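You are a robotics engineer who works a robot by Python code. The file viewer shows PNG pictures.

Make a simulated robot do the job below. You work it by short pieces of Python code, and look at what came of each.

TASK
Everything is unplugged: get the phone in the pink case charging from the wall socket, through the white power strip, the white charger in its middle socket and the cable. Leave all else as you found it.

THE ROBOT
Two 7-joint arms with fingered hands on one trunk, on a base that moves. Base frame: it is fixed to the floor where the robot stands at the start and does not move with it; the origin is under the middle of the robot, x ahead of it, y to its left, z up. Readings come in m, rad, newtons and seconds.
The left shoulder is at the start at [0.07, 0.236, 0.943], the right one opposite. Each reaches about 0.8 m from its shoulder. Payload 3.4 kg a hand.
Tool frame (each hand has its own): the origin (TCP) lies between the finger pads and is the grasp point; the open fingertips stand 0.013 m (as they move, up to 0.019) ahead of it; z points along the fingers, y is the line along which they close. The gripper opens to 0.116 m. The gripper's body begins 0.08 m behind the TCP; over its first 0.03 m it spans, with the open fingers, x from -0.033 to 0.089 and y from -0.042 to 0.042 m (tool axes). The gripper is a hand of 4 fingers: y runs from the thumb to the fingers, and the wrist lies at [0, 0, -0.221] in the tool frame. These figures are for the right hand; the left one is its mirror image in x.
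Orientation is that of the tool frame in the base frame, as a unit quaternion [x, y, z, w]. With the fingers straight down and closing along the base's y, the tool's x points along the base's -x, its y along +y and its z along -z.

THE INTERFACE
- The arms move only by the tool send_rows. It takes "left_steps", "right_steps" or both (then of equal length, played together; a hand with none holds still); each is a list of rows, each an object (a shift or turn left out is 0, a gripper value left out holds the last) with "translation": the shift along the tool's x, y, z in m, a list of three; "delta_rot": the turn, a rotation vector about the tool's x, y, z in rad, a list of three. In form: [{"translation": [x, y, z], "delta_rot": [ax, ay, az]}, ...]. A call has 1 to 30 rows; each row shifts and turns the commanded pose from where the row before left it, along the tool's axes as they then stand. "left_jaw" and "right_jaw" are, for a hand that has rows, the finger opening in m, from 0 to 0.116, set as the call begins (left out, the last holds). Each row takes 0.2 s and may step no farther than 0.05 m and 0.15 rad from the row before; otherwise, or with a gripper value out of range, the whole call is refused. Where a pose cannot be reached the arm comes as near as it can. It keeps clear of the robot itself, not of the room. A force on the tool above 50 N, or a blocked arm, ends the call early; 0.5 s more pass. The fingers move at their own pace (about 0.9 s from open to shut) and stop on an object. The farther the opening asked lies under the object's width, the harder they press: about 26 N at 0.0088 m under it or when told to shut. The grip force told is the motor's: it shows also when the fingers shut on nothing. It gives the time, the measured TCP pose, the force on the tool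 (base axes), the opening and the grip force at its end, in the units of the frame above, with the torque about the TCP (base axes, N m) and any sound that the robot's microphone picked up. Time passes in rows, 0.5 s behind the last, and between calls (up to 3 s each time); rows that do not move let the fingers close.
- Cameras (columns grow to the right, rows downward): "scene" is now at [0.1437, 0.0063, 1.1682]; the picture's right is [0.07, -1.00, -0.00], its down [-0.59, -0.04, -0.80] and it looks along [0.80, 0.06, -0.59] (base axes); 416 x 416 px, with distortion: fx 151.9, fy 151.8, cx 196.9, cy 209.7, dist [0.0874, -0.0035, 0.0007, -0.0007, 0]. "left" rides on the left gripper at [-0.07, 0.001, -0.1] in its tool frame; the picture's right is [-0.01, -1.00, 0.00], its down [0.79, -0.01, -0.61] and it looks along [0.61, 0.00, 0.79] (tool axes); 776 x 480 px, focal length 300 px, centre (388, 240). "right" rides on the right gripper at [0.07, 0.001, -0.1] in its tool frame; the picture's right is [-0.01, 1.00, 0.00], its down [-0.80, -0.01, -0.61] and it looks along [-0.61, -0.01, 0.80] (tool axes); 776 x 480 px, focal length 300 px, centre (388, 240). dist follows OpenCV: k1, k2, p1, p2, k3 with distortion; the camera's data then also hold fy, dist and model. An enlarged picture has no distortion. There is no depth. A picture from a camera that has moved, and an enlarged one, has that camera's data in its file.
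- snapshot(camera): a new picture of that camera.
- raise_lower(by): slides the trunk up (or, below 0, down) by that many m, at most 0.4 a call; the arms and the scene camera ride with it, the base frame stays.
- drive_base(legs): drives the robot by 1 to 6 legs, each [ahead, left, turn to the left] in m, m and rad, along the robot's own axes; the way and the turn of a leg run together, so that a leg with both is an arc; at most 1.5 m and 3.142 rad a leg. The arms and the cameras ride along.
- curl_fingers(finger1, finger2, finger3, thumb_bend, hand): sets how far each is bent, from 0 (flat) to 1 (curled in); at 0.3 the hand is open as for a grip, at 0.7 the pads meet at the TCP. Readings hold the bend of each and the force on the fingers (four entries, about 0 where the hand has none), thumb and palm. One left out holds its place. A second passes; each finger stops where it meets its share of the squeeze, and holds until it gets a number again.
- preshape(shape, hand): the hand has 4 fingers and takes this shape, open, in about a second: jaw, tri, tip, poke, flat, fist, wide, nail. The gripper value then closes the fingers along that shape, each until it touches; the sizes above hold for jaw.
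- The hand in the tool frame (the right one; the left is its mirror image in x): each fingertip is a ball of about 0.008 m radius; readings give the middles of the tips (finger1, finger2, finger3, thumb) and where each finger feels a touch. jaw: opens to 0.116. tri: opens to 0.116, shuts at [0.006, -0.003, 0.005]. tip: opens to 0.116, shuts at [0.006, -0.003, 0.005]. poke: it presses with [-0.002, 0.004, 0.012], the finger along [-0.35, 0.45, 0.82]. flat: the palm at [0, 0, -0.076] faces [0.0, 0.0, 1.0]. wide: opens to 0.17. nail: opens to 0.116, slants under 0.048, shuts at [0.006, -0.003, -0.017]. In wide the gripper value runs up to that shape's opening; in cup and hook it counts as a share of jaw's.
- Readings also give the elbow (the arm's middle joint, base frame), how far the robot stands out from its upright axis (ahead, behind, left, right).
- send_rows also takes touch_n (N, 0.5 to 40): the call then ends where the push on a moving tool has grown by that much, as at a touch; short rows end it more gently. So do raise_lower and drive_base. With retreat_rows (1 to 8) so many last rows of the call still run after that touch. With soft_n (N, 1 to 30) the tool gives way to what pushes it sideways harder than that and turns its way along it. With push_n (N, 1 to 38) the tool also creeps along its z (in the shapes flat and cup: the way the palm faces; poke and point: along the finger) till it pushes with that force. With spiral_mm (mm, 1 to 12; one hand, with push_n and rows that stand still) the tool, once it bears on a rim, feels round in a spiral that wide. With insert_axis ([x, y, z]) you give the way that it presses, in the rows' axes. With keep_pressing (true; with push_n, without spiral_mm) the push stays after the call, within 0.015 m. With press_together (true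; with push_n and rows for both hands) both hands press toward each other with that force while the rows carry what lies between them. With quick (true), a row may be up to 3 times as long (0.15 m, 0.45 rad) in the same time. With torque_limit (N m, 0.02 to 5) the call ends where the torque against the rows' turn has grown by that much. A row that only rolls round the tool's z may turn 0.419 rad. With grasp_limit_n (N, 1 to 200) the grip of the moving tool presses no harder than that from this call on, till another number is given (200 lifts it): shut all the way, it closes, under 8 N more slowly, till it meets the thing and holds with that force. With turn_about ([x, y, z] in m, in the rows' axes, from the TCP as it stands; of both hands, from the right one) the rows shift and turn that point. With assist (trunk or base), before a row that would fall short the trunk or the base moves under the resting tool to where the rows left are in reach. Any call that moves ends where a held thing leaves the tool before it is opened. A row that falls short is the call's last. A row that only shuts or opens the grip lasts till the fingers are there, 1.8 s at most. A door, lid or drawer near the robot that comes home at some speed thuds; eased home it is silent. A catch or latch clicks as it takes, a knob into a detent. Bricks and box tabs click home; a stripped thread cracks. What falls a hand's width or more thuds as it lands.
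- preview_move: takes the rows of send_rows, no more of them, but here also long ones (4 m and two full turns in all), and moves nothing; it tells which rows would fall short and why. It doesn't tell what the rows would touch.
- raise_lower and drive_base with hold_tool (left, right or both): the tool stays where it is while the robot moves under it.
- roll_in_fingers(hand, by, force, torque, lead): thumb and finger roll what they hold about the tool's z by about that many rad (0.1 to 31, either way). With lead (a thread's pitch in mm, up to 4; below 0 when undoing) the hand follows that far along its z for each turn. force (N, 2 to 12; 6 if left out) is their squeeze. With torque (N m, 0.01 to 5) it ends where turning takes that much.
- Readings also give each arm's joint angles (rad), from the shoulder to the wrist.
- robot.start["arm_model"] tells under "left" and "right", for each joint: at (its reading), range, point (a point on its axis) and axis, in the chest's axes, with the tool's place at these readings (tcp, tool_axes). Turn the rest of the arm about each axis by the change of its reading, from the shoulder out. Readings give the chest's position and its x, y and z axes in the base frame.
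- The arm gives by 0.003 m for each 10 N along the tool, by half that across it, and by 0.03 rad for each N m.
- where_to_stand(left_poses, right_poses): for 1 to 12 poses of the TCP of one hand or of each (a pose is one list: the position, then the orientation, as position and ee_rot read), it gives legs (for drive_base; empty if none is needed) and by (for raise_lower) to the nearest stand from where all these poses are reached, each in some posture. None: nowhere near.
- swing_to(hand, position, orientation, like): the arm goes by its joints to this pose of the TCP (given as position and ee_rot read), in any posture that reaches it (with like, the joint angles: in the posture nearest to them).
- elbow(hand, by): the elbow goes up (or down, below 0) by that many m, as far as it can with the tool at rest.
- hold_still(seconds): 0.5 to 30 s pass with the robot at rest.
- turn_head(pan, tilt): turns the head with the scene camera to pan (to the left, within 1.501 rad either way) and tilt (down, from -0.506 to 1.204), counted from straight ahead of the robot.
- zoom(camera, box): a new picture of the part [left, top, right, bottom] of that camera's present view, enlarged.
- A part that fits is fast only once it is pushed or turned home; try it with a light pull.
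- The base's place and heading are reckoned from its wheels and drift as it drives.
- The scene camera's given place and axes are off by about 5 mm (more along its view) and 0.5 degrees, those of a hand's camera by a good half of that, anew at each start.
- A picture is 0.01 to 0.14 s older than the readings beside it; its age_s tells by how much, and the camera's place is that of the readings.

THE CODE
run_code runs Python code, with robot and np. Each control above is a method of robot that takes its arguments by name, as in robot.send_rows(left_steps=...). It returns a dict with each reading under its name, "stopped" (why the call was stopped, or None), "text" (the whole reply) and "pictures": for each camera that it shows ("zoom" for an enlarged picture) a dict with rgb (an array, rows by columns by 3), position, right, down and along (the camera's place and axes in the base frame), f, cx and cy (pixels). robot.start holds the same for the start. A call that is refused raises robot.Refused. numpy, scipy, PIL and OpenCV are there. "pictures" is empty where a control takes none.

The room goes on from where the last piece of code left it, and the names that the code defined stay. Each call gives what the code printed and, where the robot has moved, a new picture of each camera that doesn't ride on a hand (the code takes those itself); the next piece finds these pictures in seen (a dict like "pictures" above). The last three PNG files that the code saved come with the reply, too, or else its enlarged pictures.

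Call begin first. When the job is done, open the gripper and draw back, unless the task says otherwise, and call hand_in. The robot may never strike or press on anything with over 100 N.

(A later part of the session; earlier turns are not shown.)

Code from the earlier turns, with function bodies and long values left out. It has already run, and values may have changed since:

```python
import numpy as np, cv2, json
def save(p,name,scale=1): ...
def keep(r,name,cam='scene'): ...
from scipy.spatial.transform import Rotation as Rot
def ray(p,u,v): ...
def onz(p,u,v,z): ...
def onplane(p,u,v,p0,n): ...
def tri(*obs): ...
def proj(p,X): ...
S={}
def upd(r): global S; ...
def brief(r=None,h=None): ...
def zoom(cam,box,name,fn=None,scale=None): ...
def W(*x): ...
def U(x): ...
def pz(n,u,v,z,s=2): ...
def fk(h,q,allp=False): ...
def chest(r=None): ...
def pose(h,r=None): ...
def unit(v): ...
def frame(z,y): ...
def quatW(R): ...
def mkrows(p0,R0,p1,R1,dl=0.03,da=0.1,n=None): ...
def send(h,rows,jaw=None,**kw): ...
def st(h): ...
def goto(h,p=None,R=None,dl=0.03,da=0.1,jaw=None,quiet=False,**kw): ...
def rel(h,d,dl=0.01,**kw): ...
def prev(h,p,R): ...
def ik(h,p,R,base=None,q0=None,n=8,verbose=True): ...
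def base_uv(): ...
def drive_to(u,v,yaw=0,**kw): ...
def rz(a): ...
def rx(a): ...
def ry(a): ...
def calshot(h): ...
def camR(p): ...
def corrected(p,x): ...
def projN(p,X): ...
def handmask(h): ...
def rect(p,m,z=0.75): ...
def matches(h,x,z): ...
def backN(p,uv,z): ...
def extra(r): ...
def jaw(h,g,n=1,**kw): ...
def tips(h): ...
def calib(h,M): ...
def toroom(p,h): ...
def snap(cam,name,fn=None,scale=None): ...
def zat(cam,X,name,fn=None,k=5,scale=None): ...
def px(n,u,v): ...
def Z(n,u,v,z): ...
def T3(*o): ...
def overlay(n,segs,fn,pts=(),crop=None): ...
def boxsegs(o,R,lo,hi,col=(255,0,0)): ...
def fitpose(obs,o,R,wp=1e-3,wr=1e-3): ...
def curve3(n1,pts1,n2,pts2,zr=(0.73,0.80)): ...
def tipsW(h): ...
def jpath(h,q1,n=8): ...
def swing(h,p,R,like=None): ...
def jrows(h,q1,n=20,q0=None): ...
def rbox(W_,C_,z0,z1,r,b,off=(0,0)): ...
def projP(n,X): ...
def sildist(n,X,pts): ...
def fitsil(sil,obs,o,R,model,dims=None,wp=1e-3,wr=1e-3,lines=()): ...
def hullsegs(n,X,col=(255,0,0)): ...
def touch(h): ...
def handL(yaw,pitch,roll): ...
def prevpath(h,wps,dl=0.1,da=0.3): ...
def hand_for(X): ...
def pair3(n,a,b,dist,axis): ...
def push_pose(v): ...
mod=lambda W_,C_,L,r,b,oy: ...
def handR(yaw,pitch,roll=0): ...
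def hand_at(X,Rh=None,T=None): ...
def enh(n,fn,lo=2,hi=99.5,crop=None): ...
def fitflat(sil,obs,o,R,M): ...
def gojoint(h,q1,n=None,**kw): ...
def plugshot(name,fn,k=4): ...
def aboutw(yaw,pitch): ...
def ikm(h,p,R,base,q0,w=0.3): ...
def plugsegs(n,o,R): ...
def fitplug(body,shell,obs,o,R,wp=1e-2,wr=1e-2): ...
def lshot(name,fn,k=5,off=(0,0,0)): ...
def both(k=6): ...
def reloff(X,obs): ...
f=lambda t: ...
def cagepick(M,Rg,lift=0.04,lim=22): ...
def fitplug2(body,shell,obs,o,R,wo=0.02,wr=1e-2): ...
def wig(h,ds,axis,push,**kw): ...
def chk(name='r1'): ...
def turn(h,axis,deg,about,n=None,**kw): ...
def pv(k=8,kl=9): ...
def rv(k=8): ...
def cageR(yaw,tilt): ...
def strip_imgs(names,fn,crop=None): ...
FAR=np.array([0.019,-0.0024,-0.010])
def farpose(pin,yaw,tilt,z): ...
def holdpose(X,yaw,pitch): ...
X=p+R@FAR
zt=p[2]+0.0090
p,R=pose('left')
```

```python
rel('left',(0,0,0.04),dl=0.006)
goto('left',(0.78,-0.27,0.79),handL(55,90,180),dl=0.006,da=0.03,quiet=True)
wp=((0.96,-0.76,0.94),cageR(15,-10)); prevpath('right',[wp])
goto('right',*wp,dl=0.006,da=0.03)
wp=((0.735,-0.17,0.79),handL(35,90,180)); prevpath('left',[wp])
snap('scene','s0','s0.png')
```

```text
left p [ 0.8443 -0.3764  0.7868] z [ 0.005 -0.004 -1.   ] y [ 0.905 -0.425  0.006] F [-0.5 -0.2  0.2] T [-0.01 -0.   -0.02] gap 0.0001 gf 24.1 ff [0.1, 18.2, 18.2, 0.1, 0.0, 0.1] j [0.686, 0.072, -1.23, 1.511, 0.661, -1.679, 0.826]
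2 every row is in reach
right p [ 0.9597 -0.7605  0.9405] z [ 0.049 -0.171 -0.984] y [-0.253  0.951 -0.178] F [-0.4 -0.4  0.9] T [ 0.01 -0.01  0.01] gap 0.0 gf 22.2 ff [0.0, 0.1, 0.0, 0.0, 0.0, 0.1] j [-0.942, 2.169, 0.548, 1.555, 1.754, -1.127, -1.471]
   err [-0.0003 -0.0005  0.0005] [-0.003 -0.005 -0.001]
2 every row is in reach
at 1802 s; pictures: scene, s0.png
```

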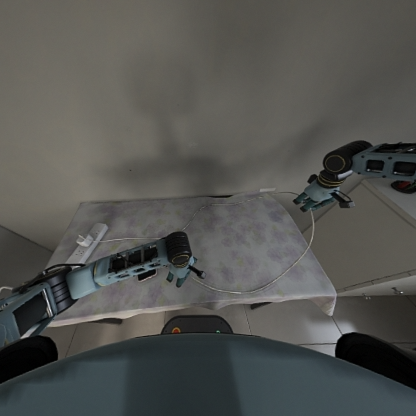

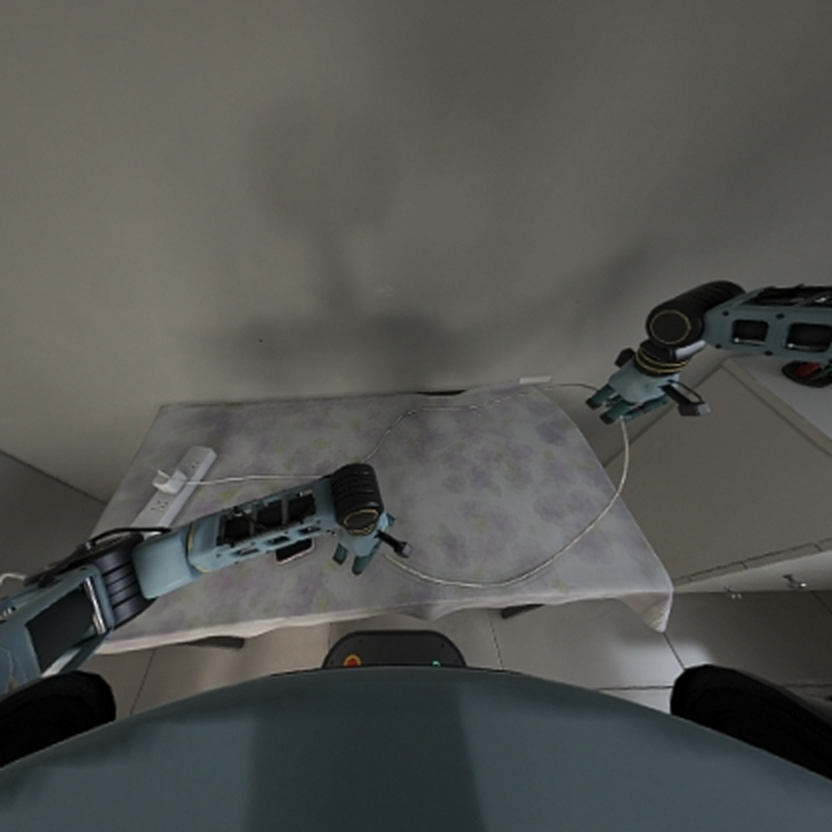

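```python
goto('left',(0.735,-0.17,0.79),handL(40,90,180),dl=0.006,da=0.03,quiet=True)
wp=((0.725,-0.147,0.78),handL(21,90,180)); prevpath('left',[wp])
goto('left',*wp,dl=0.006,da=0.03); touch('left')
snap('scene','s0','s0.png'); snap('left','l0','l0.png')
```

```text
2 every row is in reach
left p [ 0.7237 -0.1464  0.7803] z [ 0.001  0.002 -1.   ] y [ 0.358 -0.934 -0.002] F [ 0.4 -0.7 -0.4] T [0.02 0.02 0.01] gap 0.0001 gf 24.1 ff [0.0, 18.2, 18.6, 0.0, 0.1, 0.0] j [0.494, 1.031, -1.351, 2.36, 0.681, -1.449, 0.162]
   err [-0.0013  0.0006  0.0003] [ 0.002 -0.001 -0.   ]
['left_touch: [-, [0.0191, 0.0046, -0.01], [0.0189, -0.0045, -0.0096], -]']
at 1812 s; pictures: scene, s0.png, l0.png
```

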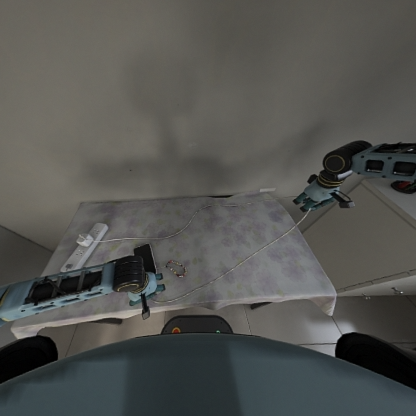

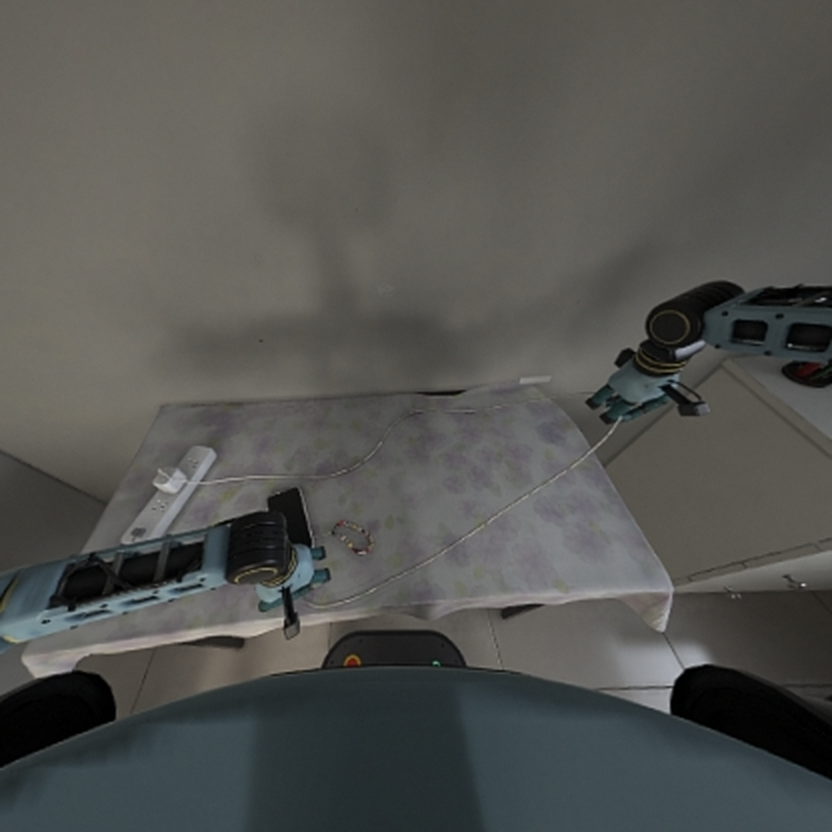

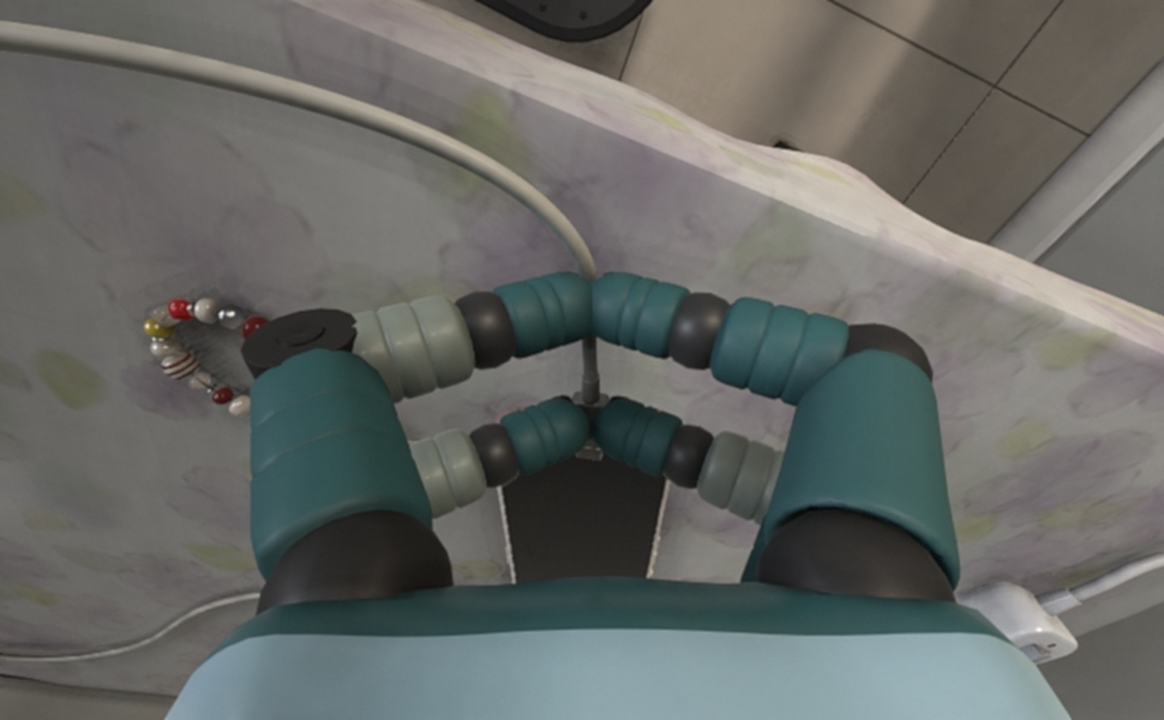

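```python
wp=((0.97,-0.745,0.785),handR(0,90,180)); prevpath('right',[wp])
goto('right',*wp,dl=0.006,da=0.03,touch_n=4)
snap('right','r0','r0.png')
jaw('right',0.09,8,grasp_limit_n=200); st('right')
snap('right','r1','r1.png'); snap('scene','s0','s0.png')
```

```text
2 right hand would fall short: row 2 (row 2: joint 1, 2 at its end (1 is at the shoulder); short by 0.049 m and 0.105 rad; another posture of the arm reaches the last pose; with assist the robot looks for a place from which the rows are in reach)
  >> right hand out of reach, approached as far as the arm can: row 20 (row 20: joint 1, 2 at its end (1 is at the shoulder); short by 0.008 m and 0.017 rad)
right p [ 0.9654 -0.7487  0.833 ] z [ 0.007 -0.052 -0.999] y [-0.082  0.995 -0.052] F [ 0.  -0.1 -0.6] T [ 0.   -0.01 -0.02] gap 0.0 gf 22.3 ff [0.0, 0.0, 0.0, 0.0, 0.0, 0.0] j [-1.152, 2.56, 0.14, 1.312, 2.499, -0.698, -1.676]
   err [-0.0046 -0.0037  0.048 ] [-0.052 -0.005  0.082]
right p [ 0.9655 -0.749   0.8332] z [ 0.009 -0.049 -0.999] y [-0.08   0.996 -0.05 ] F [0.  0.8 0.9] T [ 0.01 -0.02  0.03] gap 0.0892 gf 0.0 ff [0.0, 0.0, 0.1, 0.0, 0.0, 0.0] j [-1.152, 2.559, 0.14, 1.312, 2.499, -0.698, -1.677]
at 1824 s; pictures: scene, r0.png, r1.png, s0.png
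```

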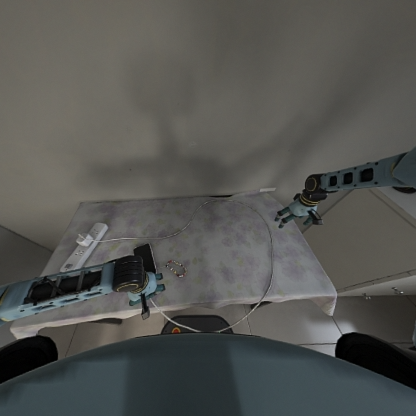

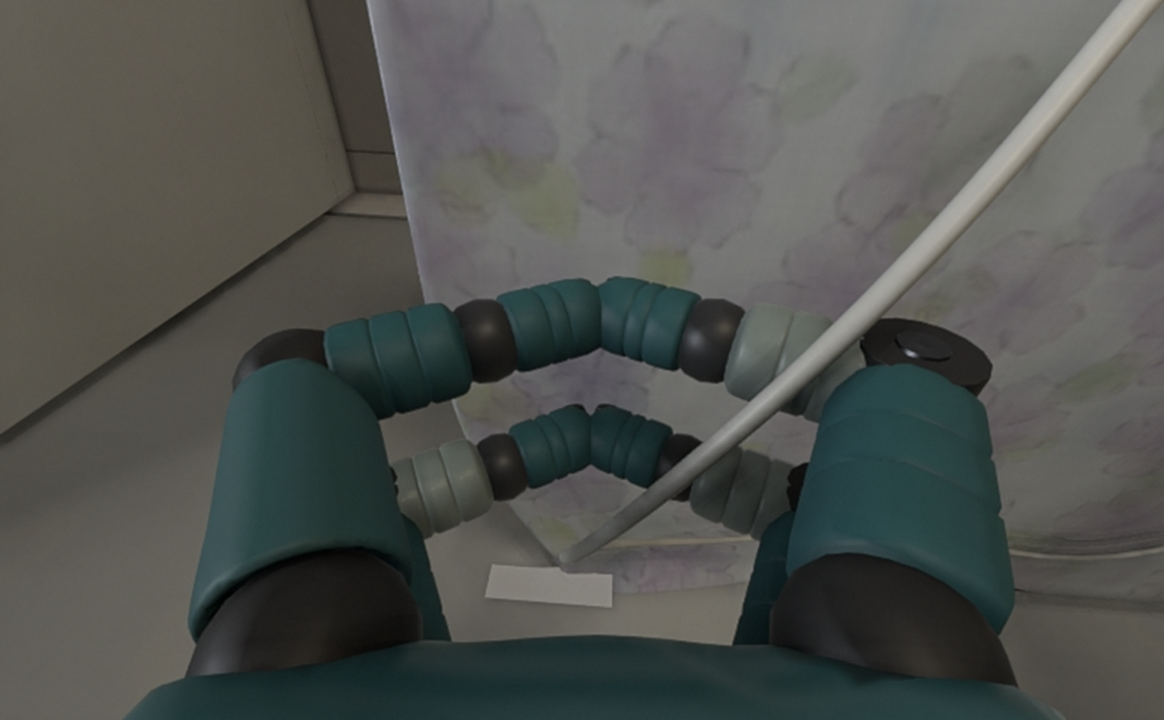

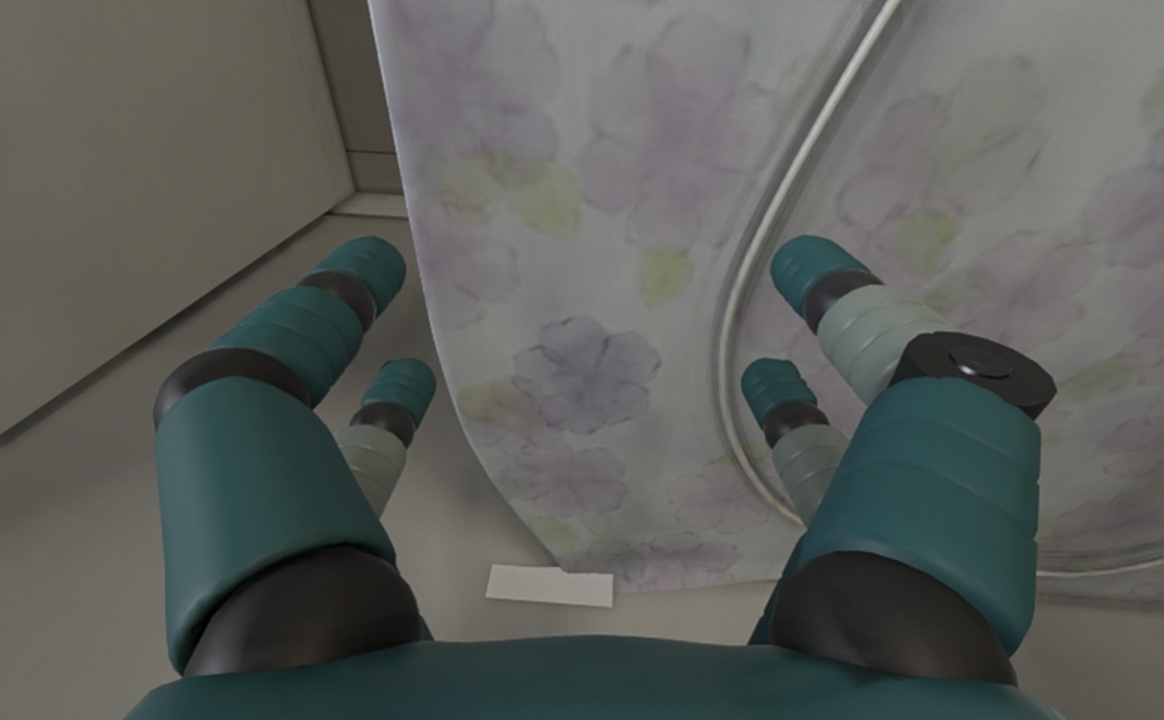

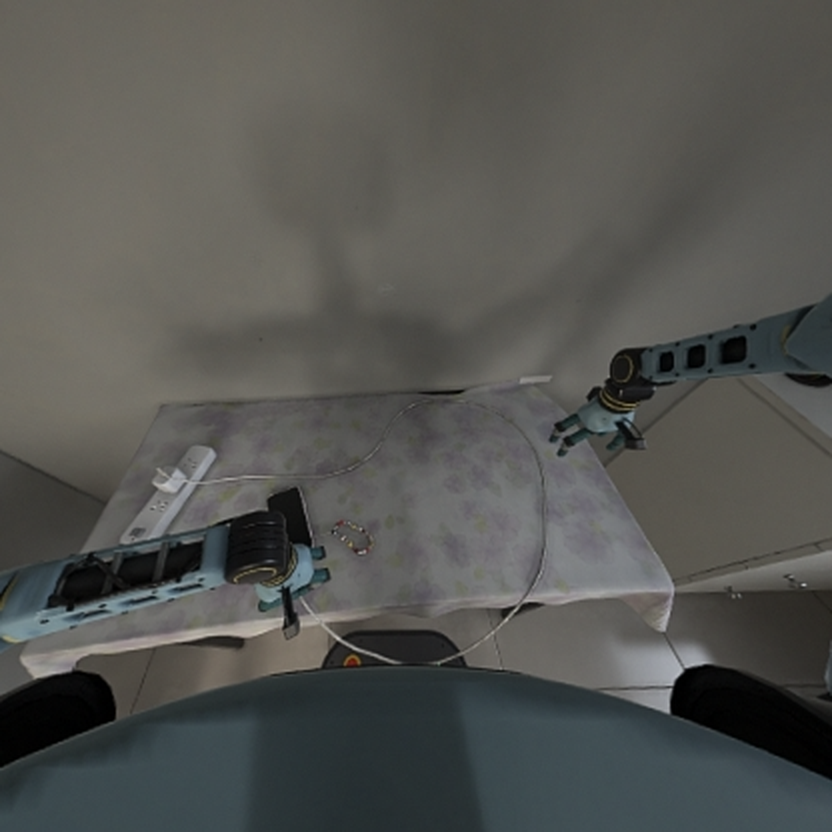

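```python
rel('right',(-0.03,0,0.12),dl=0.02)
def armpts(h,q,B):
    c=np.array([B[0],B[1],B[3]]); C=Rot.from_euler('z',B[2]).as_matrix()
    o=fk(h,q,True); pts=[c+C@x for x in o[2]]; return pts,c+C@o[0]
def segd(a,b,c,d):
    t=np.linspace(0,1,20)[:,None]; A=a+(b-a)*t; Bq=c+(d-c)*t; return np.linalg.norm(A[:,None]-Bq[None],axis=2).min()
pl=((0.748,-0.138,0.7465),handL(21,90,180)); pr=((0.955,-0.06,0.77),handR(21,80,0))
for B in [(0.46,-0.10,-0.045,1.2),(0.46,-0.05,-0.045,1.2),(0.46,-0.05,-0.045,1.27),(0.46,-0.10,0.2,1.25)]:
    print(B)
    sl=ik('left',*pl,base=B,n=1,q0=[0.6,0.6,-1.4,2.0,0.7,-1.4,0.3]); sr=ik('right',*pr,base=B,n=8)
    for m,q,e in sr:
        a,ta=armpts('left',sl[0][1],B); b,tb=armpts('right',q,B)
        print('   clr',round(min(segd(a[3],a[5],b[3],b[5]),segd(a[5],ta,b[3],b[5])),3))
```

```text
right p [ 0.9365 -0.748   0.9537] z [ 0.009 -0.053 -0.999] y [-0.078  0.996 -0.054] F [0.6 0.3 0.1] T [ 0.02  0.   -0.02] gap 0.0892 gf 0.1 ff [0.0, 0.0, 0.1, 0.0, 0.0, 0.1] j [-0.712, 2.332, 0.182, 1.593, 2.168, -0.979, -1.489]
(0.46, -0.1, -0.045, 1.2)
  margin 0.60 [ 0.93  0.24 -1.73  1.75  0.89 -1.41  0.46] elbow [0.75 0.16 1.03]
  margin 0.38 [ 0.92 -0.02 -1.34  1.06  0.79 -1.31  2.23] elbow [ 0.74 -0.31  1.04]
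  margin 0.39 [ 1.17 -0.01 -1.73  1.06 -1.99  1.13 -0.78] elbow [ 0.77 -0.32  1.09]
   clr 0.11
   clr 0.13
(0.46, -0.05, -0.045, 1.2)
  margin 0.46 [ 0.91  0.06 -1.71  1.57  0.9  -1.43  0.45] elbow [0.75 0.16 1.03]
  margin 0.54 [ 0.87  0.14 -1.27  1.24  0.76 -1.35  2.19] elbow [ 0.73 -0.31  1.03]
  margin 0.57 [ 1.19  0.16 -1.74  1.24 -2.    1.12 -0.78] elbow [ 0.77 -0.32  1.09]
   clr 0.103
   clr 0.131
(0.46, -0.05, -0.045, 1.27)
  margin 0.42 [ 0.64  0.02 -1.57  1.34  0.66 -1.37  0.26] elbow [0.7  0.15 1.05]
  margin 0.43 [ 0.76  0.03 -1.23  0.98  0.66 -1.18  2.08] elbow [ 0.71 -0.28  1.08]
  margin 0.46 [ 1.03  0.06 -1.73  0.98 -2.06  0.99 -0.88] elbow [ 0.75 -0.29  1.13]
   clr 0.103
   clr 0.13
(0.46, -0.1, 0.2, 1.25)
  margin 0.37 [ 0.67 -0.03 -1.62  1.38  0.69 -1.41  0.1 ] elbow [0.65 0.14 1.04]
  margin 0.66 [ 0.68  0.26 -1.11  1.27  0.6  -1.31  2.29] elbow [ 0.76 -0.33  1.05]
  margin 0.71 [ 1.09  0.31 -1.75  1.27 -2.1   1.05 -0.58] elbow [ 0.82 -0.33  1.12]
   clr 0.12
   clr 0.153
at 1826 s; pictures: scene
```

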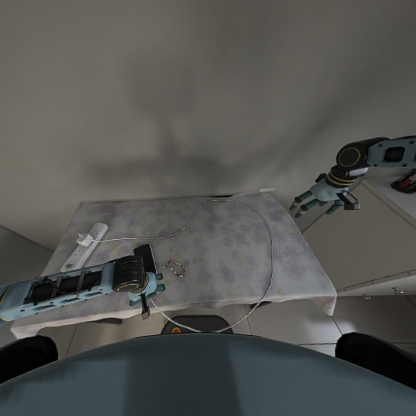

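```python
for pitch in (84,90):
  pr=((0.955,-0.06,0.767),handR(21,pitch,0))
  for B in [(0.47,-0.10,-0.045,1.2),(0.47,-0.11,0.15,1.2)]:
    print(pitch,B)
    sl=ik('left',*pl,base=B,n=1,q0=[0.6,0.6,-1.4,2.0,0.7,-1.4,0.3])
    for q0 in ([1.19,0.16,-1.74,1.24,-2.,1.12,-0.78],[1.5,0.1,-2.1,1.24,-1.8,1.0,-0.8]):
      sr=ik('right',*pr,base=B,n=1,q0=q0)
      for m,q,e in sr:
        a,ta=armpts('left',sl[0][1],B); b,tb=armpts('right',q,B)
        print('   clr',round(min(segd(a[3],a[5],b[3],b[5]),segd(a[5],ta,b[3],b[5])),3))
```

```text
84 (0.47, -0.1, -0.045, 1.2)
  margin 0.59 [ 0.92  0.24 -1.74  1.78  0.88 -1.42  0.49] elbow [0.76 0.16 1.03]
  margin 0.35 [ 1.16 -0.05 -1.71  1.01 -1.94  1.18 -0.83] elbow [ 0.78 -0.31  1.09]
   clr 0.137
  margin 0.35 [ 1.16 -0.05 -1.71  1.01 -1.94  1.18 -0.83] elbow [ 0.78 -0.31  1.09]
   clr 0.137
84 (0.47, -0.11, 0.15, 1.2)
  margin 0.48 [ 0.89  0.08 -1.74  1.65  0.88 -1.44  0.32] elbow [0.71 0.16 1.03]
  margin 0.64 [ 1.19  0.24 -1.74  1.29 -1.96  1.17 -0.63] elbow [ 0.83 -0.33  1.1 ]
   clr 0.16
  margin 0.64 [ 1.19  0.24 -1.74  1.29 -1.96  1.17 -0.63] elbow [ 0.83 -0.33  1.1 ]
   clr 0.16
90 (0.47, -0.1, -0.045, 1.2)
  margin 0.59 [ 0.92  0.24 -1.74  1.78  0.88 -1.42  0.49] elbow [0.76 0.16 1.03]
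  margin 0.26 [ 1.15 -0.15 -1.68  0.81 -1.85  1.26 -0.96] elbow [ 0.77 -0.28  1.09]
   clr 0.138
  margin 0.26 [ 1.15 -0.15 -1.68  0.81 -1.85  1.26 -0.96] elbow [ 0.77 -0.28  1.09]
   clr 0.138
90 (0.47, -0.11, 0.15, 1.2)
  margin 0.48 [ 0.89  0.08 -1.74  1.65  0.88 -1.44  0.32] elbow [0.71 0.16 1.03]
  margin 0.57 [ 1.19  0.17 -1.72  1.14 -1.84  1.24 -0.74] elbow [ 0.82 -0.31  1.1 ]
   clr 0.167
  margin 0.57 [ 1.19  0.17 -1.72  1.14 -1.84  1.24 -0.74] elbow [ 0.82 -0.31  1.1 ]
   clr 0.167
at 1826 s; pictures: none, as the robot has not moved
```

```python
rel('left',(-0.005,-0.002,0.012),dl=0.004)
r=drive_to(0.47,-0.11,0.15,hold_tool='left'); st('left'); st('right'); touch('left')
RB=handR(21,85,0)
s=ik('right',(0.97,-0.33,0.95),RB,q0=[1.19,0.5,-1.72,1.5,-1.9,1.24,-0.74],n=6)
snap('scene','s0','s0.png')
```

```text
left p [ 0.7188 -0.147   0.7913] z [ 0.001  0.002 -1.   ] y [ 0.356 -0.934 -0.002] F [-0.4  0.5  0.3] T [ 0.01 -0.01  0.01] gap 0.0001 gf 24.1 ff [0.0, 18.3, 18.6, 0.1, 0.1, 0.0] j [0.501, 1.045, -1.34, 2.409, 0.695, -1.48, 0.18]
base [ 0.4657 -0.1148  0.146   1.204 ]
left p [ 0.7198 -0.148   0.7913] z [ 0.001  0.002 -1.   ] y [ 0.358 -0.934 -0.002] F [ 0.3  0.3 -0.6] T [-0.03  0.03 -0.02] gap 0.0001 gf 24.3 ff [0.1, 18.2, 18.2, 0.0, 0.1, 0.1] j [0.628, 0.079, -1.484, 1.805, 0.641, -1.749, 0.239]
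right p [ 1.0078 -0.4533  0.9532] z [ 0.017 -0.047 -0.999] y [-0.268  0.962 -0.05 ] F [ 0.4 -0.1  0.2] T [-0.01 -0.02  0.03] gap 0.0892 gf 0.1 ff [0.1, 0.0, 0.1, 0.0, 0.0, 0.0] j [-0.712, 2.332, 0.18, 1.599, 2.164, -0.976, -1.485]
['left_touch: [-, [0.0154, 0.0045, -0.0102], [0.017, -0.0051, -0.0105], -]']
  margin 0.58 [ 1.48  1.17 -1.57  1.9  -1.67  1.43 -1.05] elbow [ 0.74 -0.55  1.19]
  margin 0.55 [ 1.41  1.17 -1.48  1.9   1.45 -1.46  2.08] elbow [ 0.74 -0.55  1.18]
  margin 0.33 [-0.82  2.23  0.53  1.9   1.84 -1.    2.05] elbow [ 0.75 -0.52  1.31]
at 1833 s; pictures: scene, s0.png
```

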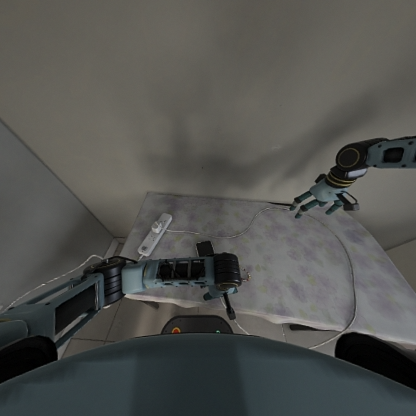

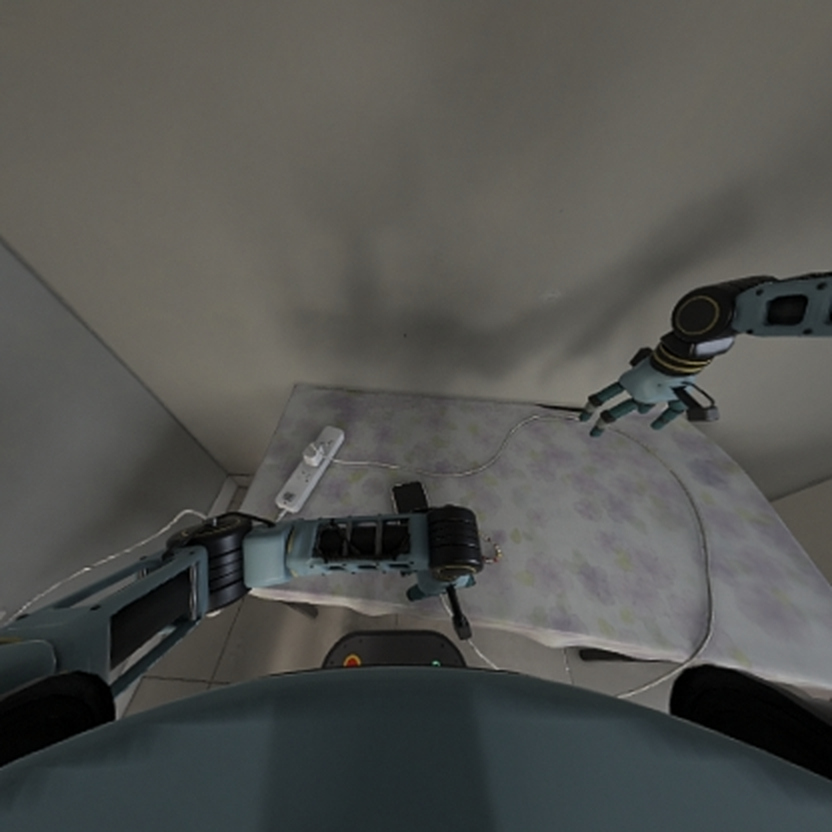

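```python
goto('right',(0.88,-0.58,1.02),handR(11,90,180),jaw=0.03)
s=ik('right',(0.90,-0.52,1.0),RB,q0=[1.48,1.17,-1.57,1.9,-1.67,1.43,-1.05],n=6)
```

```text
right p [ 0.8796 -0.5802  1.02  ] z [ 0.004  0.003 -1.   ] y [-0.199  0.98   0.002] F [ 1.  -0.2 -0.9] T [ 0.01 -0.02 -0.01] gap 0.0296 gf 0.2 ff [0.1, 0.0, 0.0, 0.1, 0.0, 0.0] j [0.216, 2.225, -0.616, 1.847, 2.154, -1.126, -1.752]
   err [-0.0004 -0.0002  0.    ] [ 0.003 -0.004  0.008]
  margin 0.54 [ 0.43  1.95 -0.61  1.97 -1.3   1.23 -1.62] elbow [ 0.59 -0.59  1.29]
  margin 0.54 [ 0.56  1.9  -0.68  1.97  1.79 -1.29  1.54] elbow [ 0.59 -0.6   1.27]
  margin 0.18 [ 2.18 -0.22  2.05  1.97 -1.96 -1.1  -0.17] elbow [ 0.79 -0.27  1.35]
at 1835 s; pictures: scene
```

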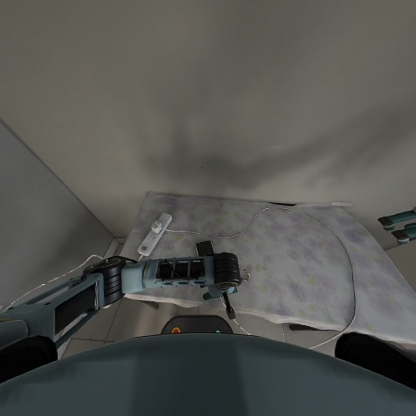

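```python
q1=np.array([0.56,1.9,-0.68,1.97,1.79,-1.29,1.54]); jpath('right',q1,4)
gojoint('right',q1)
upd(robot.preshape(shape='jaw',hand='right'))
wps=[((1.0,-0.3,0.92),RB),((0.975,-0.055,0.84),RB)]
prevpath('right',wps)
```

```text
tcp [ 0.88 -0.58  1.02] cam [ 0.8  -0.6   1.12] wrist [ 0.88 -0.58  1.24] elbow [ 0.59 -0.56  1.36]
tcp [ 0.88 -0.57  1.01] cam [ 0.81 -0.53  1.11] wrist [ 0.87 -0.57  1.23] elbow [ 0.59 -0.57  1.34]
tcp [ 0.88 -0.55  1.01] cam [ 0.86 -0.48  1.11] wrist [ 0.88 -0.56  1.23] elbow [ 0.58 -0.59  1.32]
tcp [ 0.89 -0.54  1.  ] cam [ 0.92 -0.47  1.11] wrist [ 0.88 -0.55  1.22] elbow [ 0.59 -0.59  1.3 ]
tcp [ 0.9  -0.52  1.  ] cam [ 0.97 -0.5   1.11] wrist [ 0.88 -0.53  1.22] elbow [ 0.59 -0.6   1.27]
right p [ 0.9039 -0.521   1.0007] z [ 0.074  0.025 -0.997] y [ 0.356 -0.934  0.003] F [-1.  -0.3 -0.1] T [-0.03 -0.01 -0.02] gap 0.0296 gf 0.0 ff [0.1, 0.0, 0.0, 0.1, 0.0, 0.0] j [0.023, 2.318, -0.492, 1.965, 2.236, -0.892, 1.332]
6 every row is in reach
at 1841 s; pictures: scene
```

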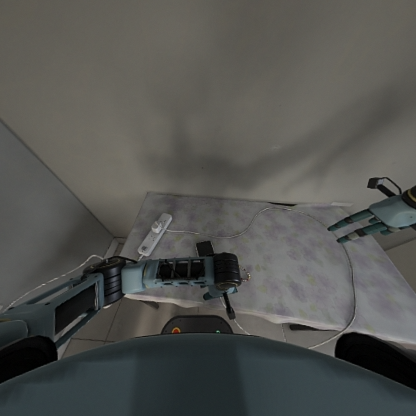

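```python
goto('right',*wps[0],jaw=0.03,quiet=True); goto('right',*wps[1],dl=0.02); st('left'); touch('left')
print('elbow',U(np.array(S['right_elbow'])).round(2))
snap('right','r0','r0.png'); snap('scene','s0','s0.png')
p,R=pose('left'); zat('left',p+R@FAR,'lb','lb.png',k=4); enh('lb','lb.png',0.5,99.5)
```

```text
>> right hand out of reach, approached as far as the arm can: row 5 (row 5: joint 1, 2 at its end (1 is at the shoulder); short by 0.014 m and 0.0 rad)
right p [ 0.9906 -0.2202  0.8934] z [ 0.087  0.031 -0.996] y [ 0.354 -0.935  0.002] F [-0.1 -0.3 -0.1] T [ 0.05  0.01 -0.01] gap 0.0306 gf 0.0 ff [0.0, 0.0, 0.0, 0.0, 0.1, 0.0] j [-1.148, 2.559, 0.738, 1.717, 1.815, -0.897, 2.288]
   err [ 0.0156 -0.1652  0.0534] [ 0.    -0.005 -0.004]
left p [ 0.7197 -0.1479  0.7914] z [ 0.001  0.002 -1.   ] y [ 0.356 -0.934 -0.002] F [-0.1  0.3  0.2] T [-0.04 -0.01  0.01] gap 0.0001 gf 23.5 ff [0.1, 17.1, 17.9, 0.0, 0.0, 0.1] j [0.63, 0.077, -1.484, 1.808, 0.642, -1.754, 0.239]
['left_touch: [-, [0.0152, 0.0048, -0.0095], [0.0161, -0.0055, -0.0094], -]']
elbow [ 0.81 -0.43  1.28]
at 1845 s; pictures: scene, r0.png, s0.png, lb.png
```

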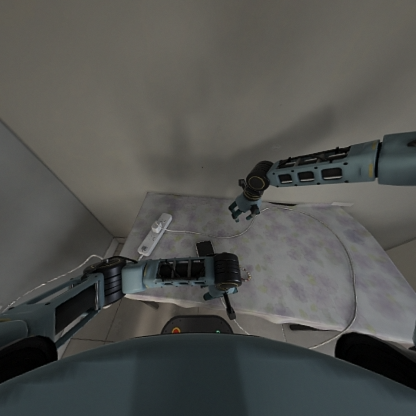

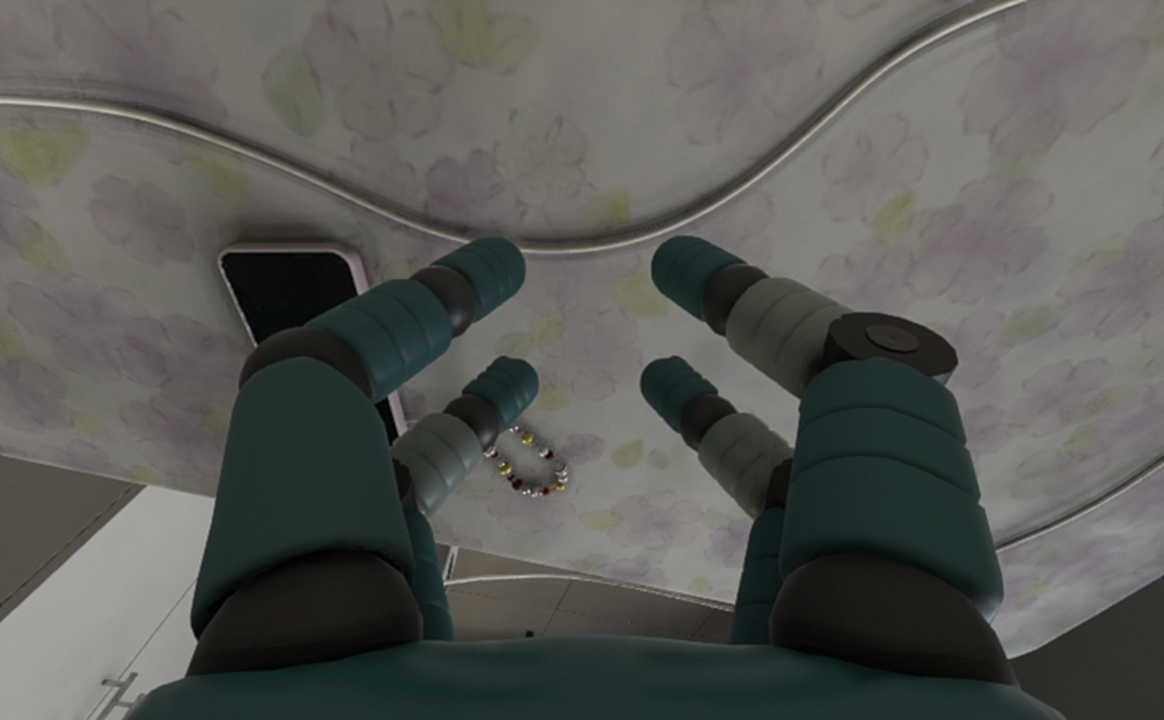

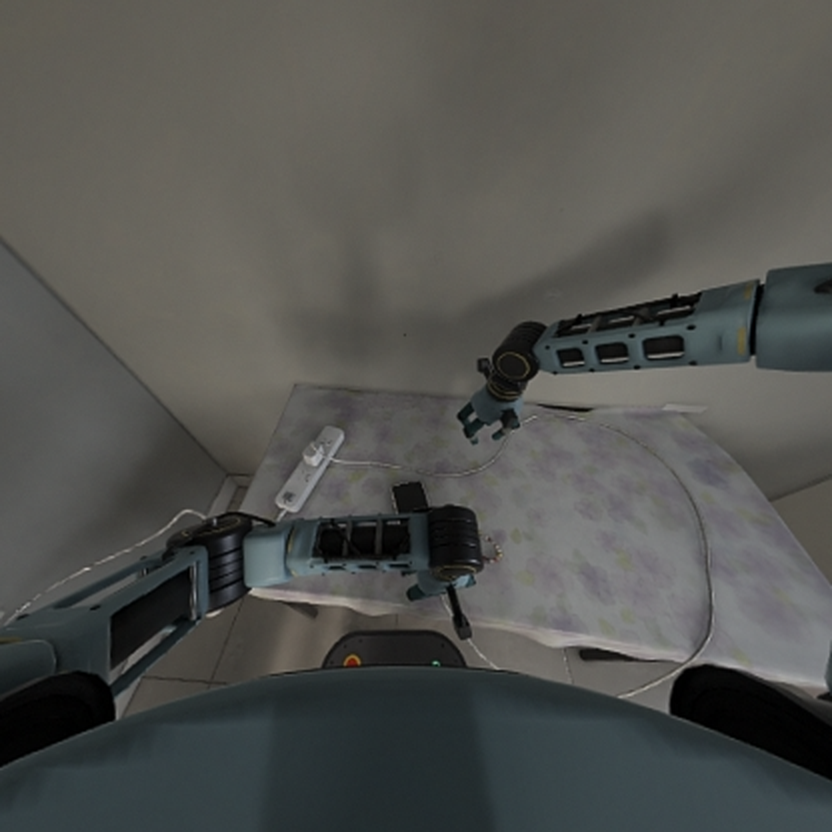

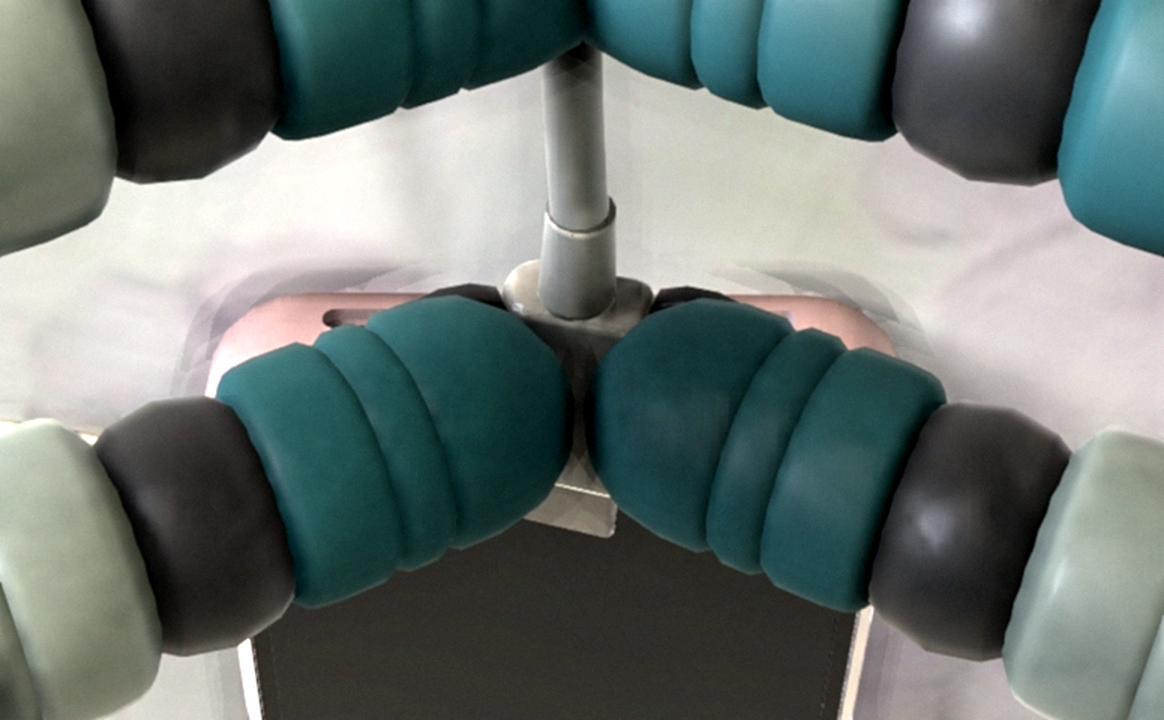

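```python
goto('right',(0.95,-0.36,0.97),RB,quiet=True)
r=upd(robot.elbow(hand='right',by=-0.2)); extra(r); st('right'); print('elbow',U(np.array(S['right_elbow'])).round(2))
s=ik('right',*pose('right'),q0=[1.41,1.17,-1.48,1.9,1.45,-1.46,2.08],n=1); jpath('right',s[0][1],6)
```

```text
>> right hand out of reach, approached as far as the arm can: row 1
right p [ 0.9519 -0.3599  0.9701] z [ 0.08   0.033 -0.996] y [ 0.362 -0.932 -0.002] F [-0.9 -0.5 -0.1] T [ 0.01 -0.01  0.01] gap 0.0306 gf 0.1 ff [0.1, 0.1, 0.0, 0.0, 0.0, 0.1] j [-1.112, 1.874, 1.012, 1.993, 1.604, -1.33, 2.04]
elbow [ 0.71 -0.57  1.24]
  margin 0.52 [ 1.41  1.29 -1.44  1.98  1.48 -1.49  2.03] elbow [ 0.71 -0.57  1.19]
tcp [ 0.95 -0.36  0.97] cam [ 1.01 -0.34  1.08] wrist [ 0.93 -0.37  1.19] elbow [ 0.71 -0.57  1.24]
tcp [ 0.95 -0.42  0.98] cam [ 1.01 -0.4   1.09] wrist [ 0.92 -0.42  1.2 ] elbow [ 0.67 -0.59  1.25]
tcp [ 0.94 -0.46  0.98] cam [ 1.   -0.44  1.09] wrist [ 0.91 -0.45  1.2 ] elbow [ 0.65 -0.6   1.23]
tcp [ 0.93 -0.45  0.97] cam [ 1.   -0.45  1.07] wrist [ 0.91 -0.46  1.19] elbow [ 0.64 -0.6   1.21]
tcp [ 0.93 -0.42  0.96] cam [ 1.   -0.42  1.06] wrist [ 0.92 -0.45  1.18] elbow [ 0.65 -0.6   1.19]
tcp [ 0.94 -0.39  0.96] cam [ 1.01 -0.38  1.06] wrist [ 0.93 -0.41  1.18] elbow [ 0.68 -0.59  1.18]
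tcp [ 0.95 -0.36  0.97] cam [ 1.02 -0.33  1.08] wrist [ 0.93 -0.37  1.19] elbow [ 0.71 -0.57  1.19]
at 1848 s; pictures: scene
```

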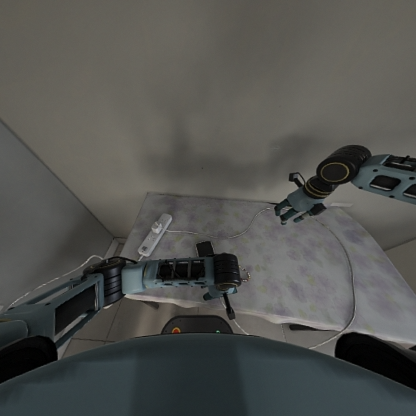

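```python
r=swing('right',*pose('right'),like=s[0][1]); st('left'); touch('left')
for uv in [(0,100),(150,120),(300,170),(450,235),(560,248),(700,210),(850,90),(1000,5)]: print(Z('r0',*uv,0.753).round(3))
print('phone top',Z('r0',215,250,0.762).round(4),Z('r0',352,250,0.762).round(4))
wps=[((0.97,-0.07,0.83),RB)]; prevpath('right',wps)
```

```text
right p [ 0.9526 -0.3597  0.9699] z [ 0.081  0.036 -0.996] y [ 0.366 -0.931 -0.004] F [ 0.3 -0.3 -0.4] T [-0.02 -0.    0.  ] gap 0.0306 gf 0.1 ff [0.2, 0.0, 0.0, 0.1, 0.0, 0.1] j [1.293, 1.299, -1.302, 1.988, 1.466, -1.52, 2.026]
left p [ 0.7197 -0.1479  0.7913] z [ 0.001  0.002 -1.   ] y [ 0.356 -0.934 -0.002] F [-0.2 -0.   0.5] T [ 0.01 -0.02  0.02] gap 0.0001 gf 23.4 ff [0.0, 0.0, 0.0, 0.1, 0.0, 0.0] j [0.625, 0.079, -1.485, 1.801, 0.639, -1.745, 0.236]
[]
[0.941 0.053 0.753]
[ 0.956 -0.011  0.753]
[ 0.958 -0.079  0.753]
[ 0.952 -0.156  0.753]
[ 0.966 -0.214  0.753]
[ 1.011 -0.276  0.753]
[ 1.083 -0.315  0.753]
[ 1.131 -0.355  0.753]
phone top [ 0.9037 -0.0429  0.762 ] [ 0.9293 -0.111   0.762 ]
4 every row is in reach
at 1852 s; pictures: scene
```

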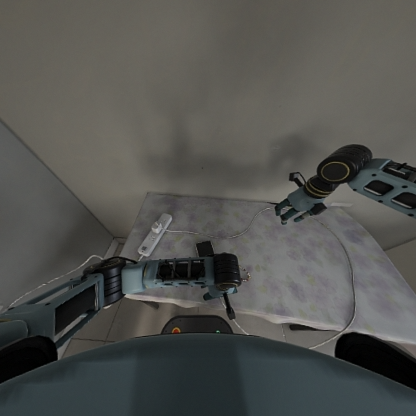

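```python
snap('left','l0','l0.png'); p,R=pose('left'); zat('left',p,'lb','lb.png',k=2.5); enh('lb','lb.png',0.5,99.5); zat('scene',[0.68,-0.3,0.7],'sa','sa.png',k=2.2)
```

```text
at 1852 s; pictures: l0.png, lb.png, sa.png
```

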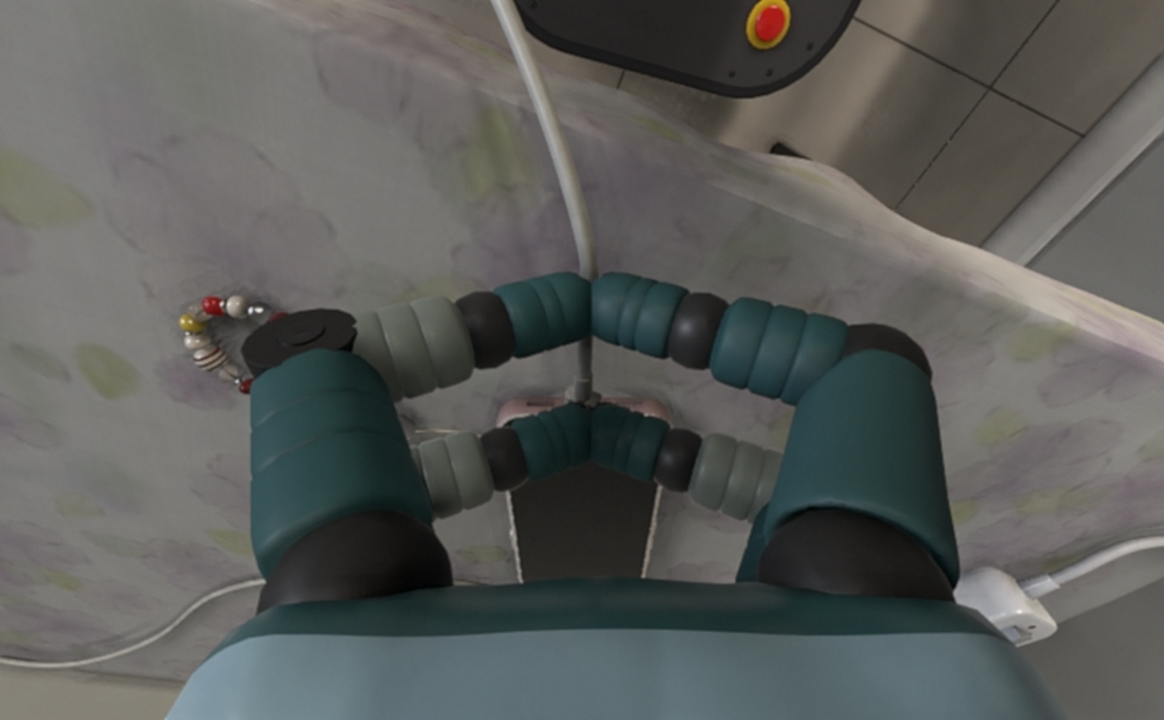

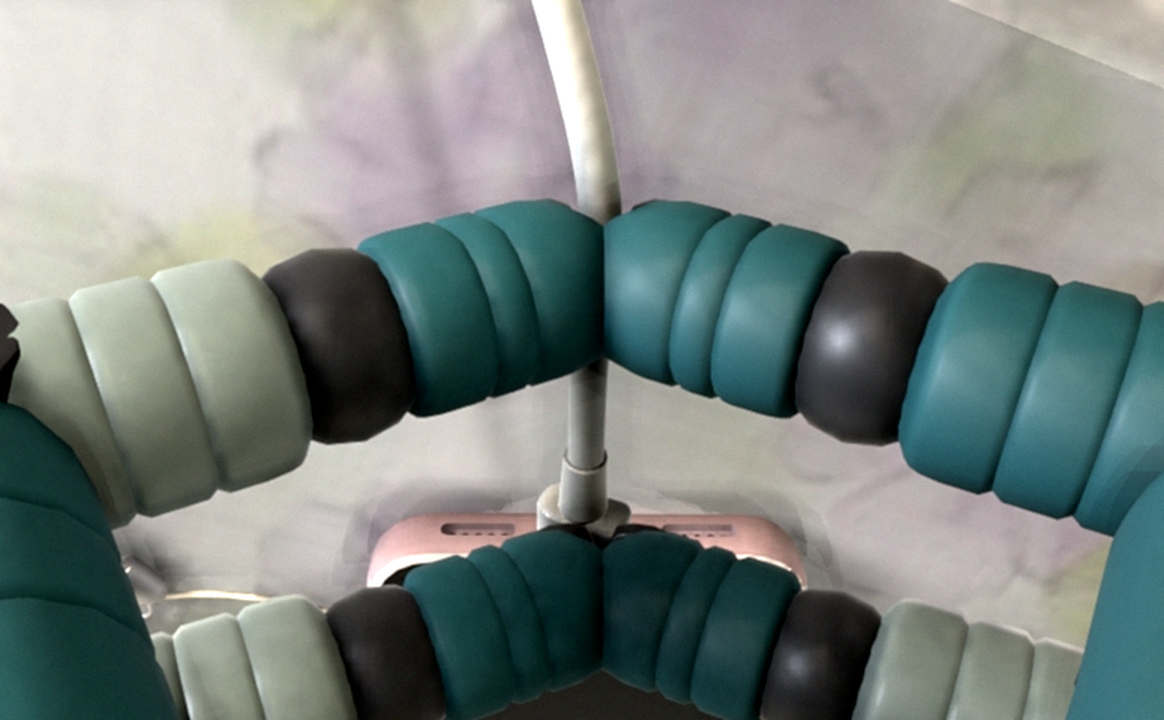

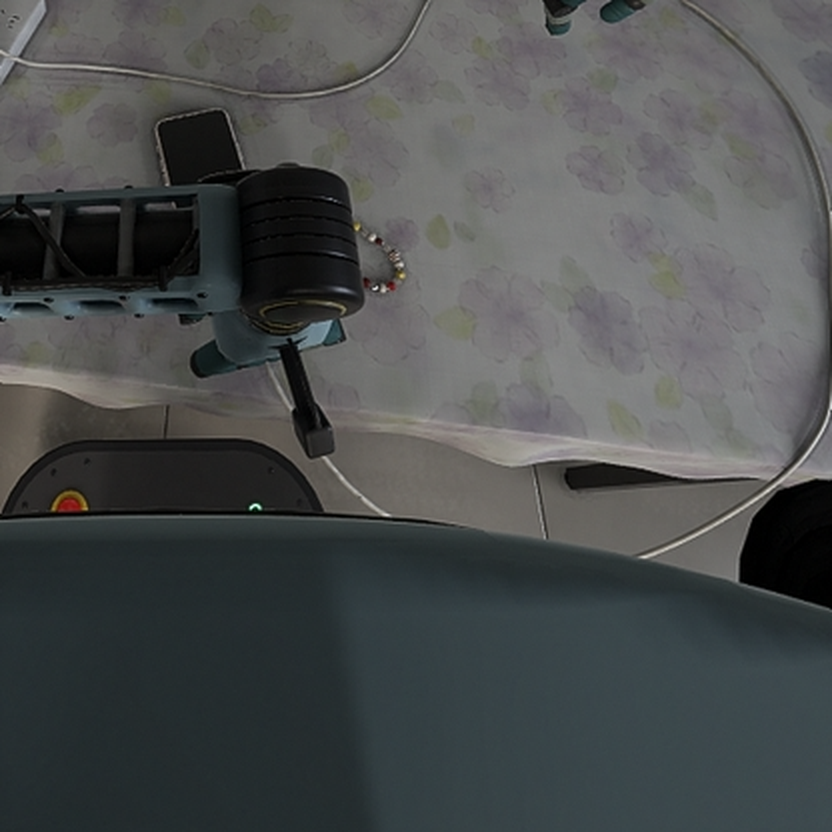

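```python
wp=((0.742,-0.09,0.795),handL(70,90,180)); prevpath('left',[wp])
goto('left',*wp,dl=0.004,da=0.025,touch_n=3)
snap('left','l0','l0.png'); snap('scene','s0','s0.png')
```

```text
3 every row is in reach
left p [ 0.7416 -0.0884  0.7945] z [-0.001  0.004 -1.   ] y [ 0.939 -0.345 -0.003] F [ 0.4 -0.2  0.2] T [ 0.   -0.02  0.02] gap 0.0001 gf 23.9 ff [0.1, 0.0, 0.0, 0.0, 0.0, 0.1] j [0.445, 0.22, -1.246, 1.922, 0.508, -1.833, 0.852]
   err [-0.0004  0.0016 -0.0005] [ 0.004  0.001 -0.003]
at 1862 s; pictures: scene, l0.png, s0.png
```

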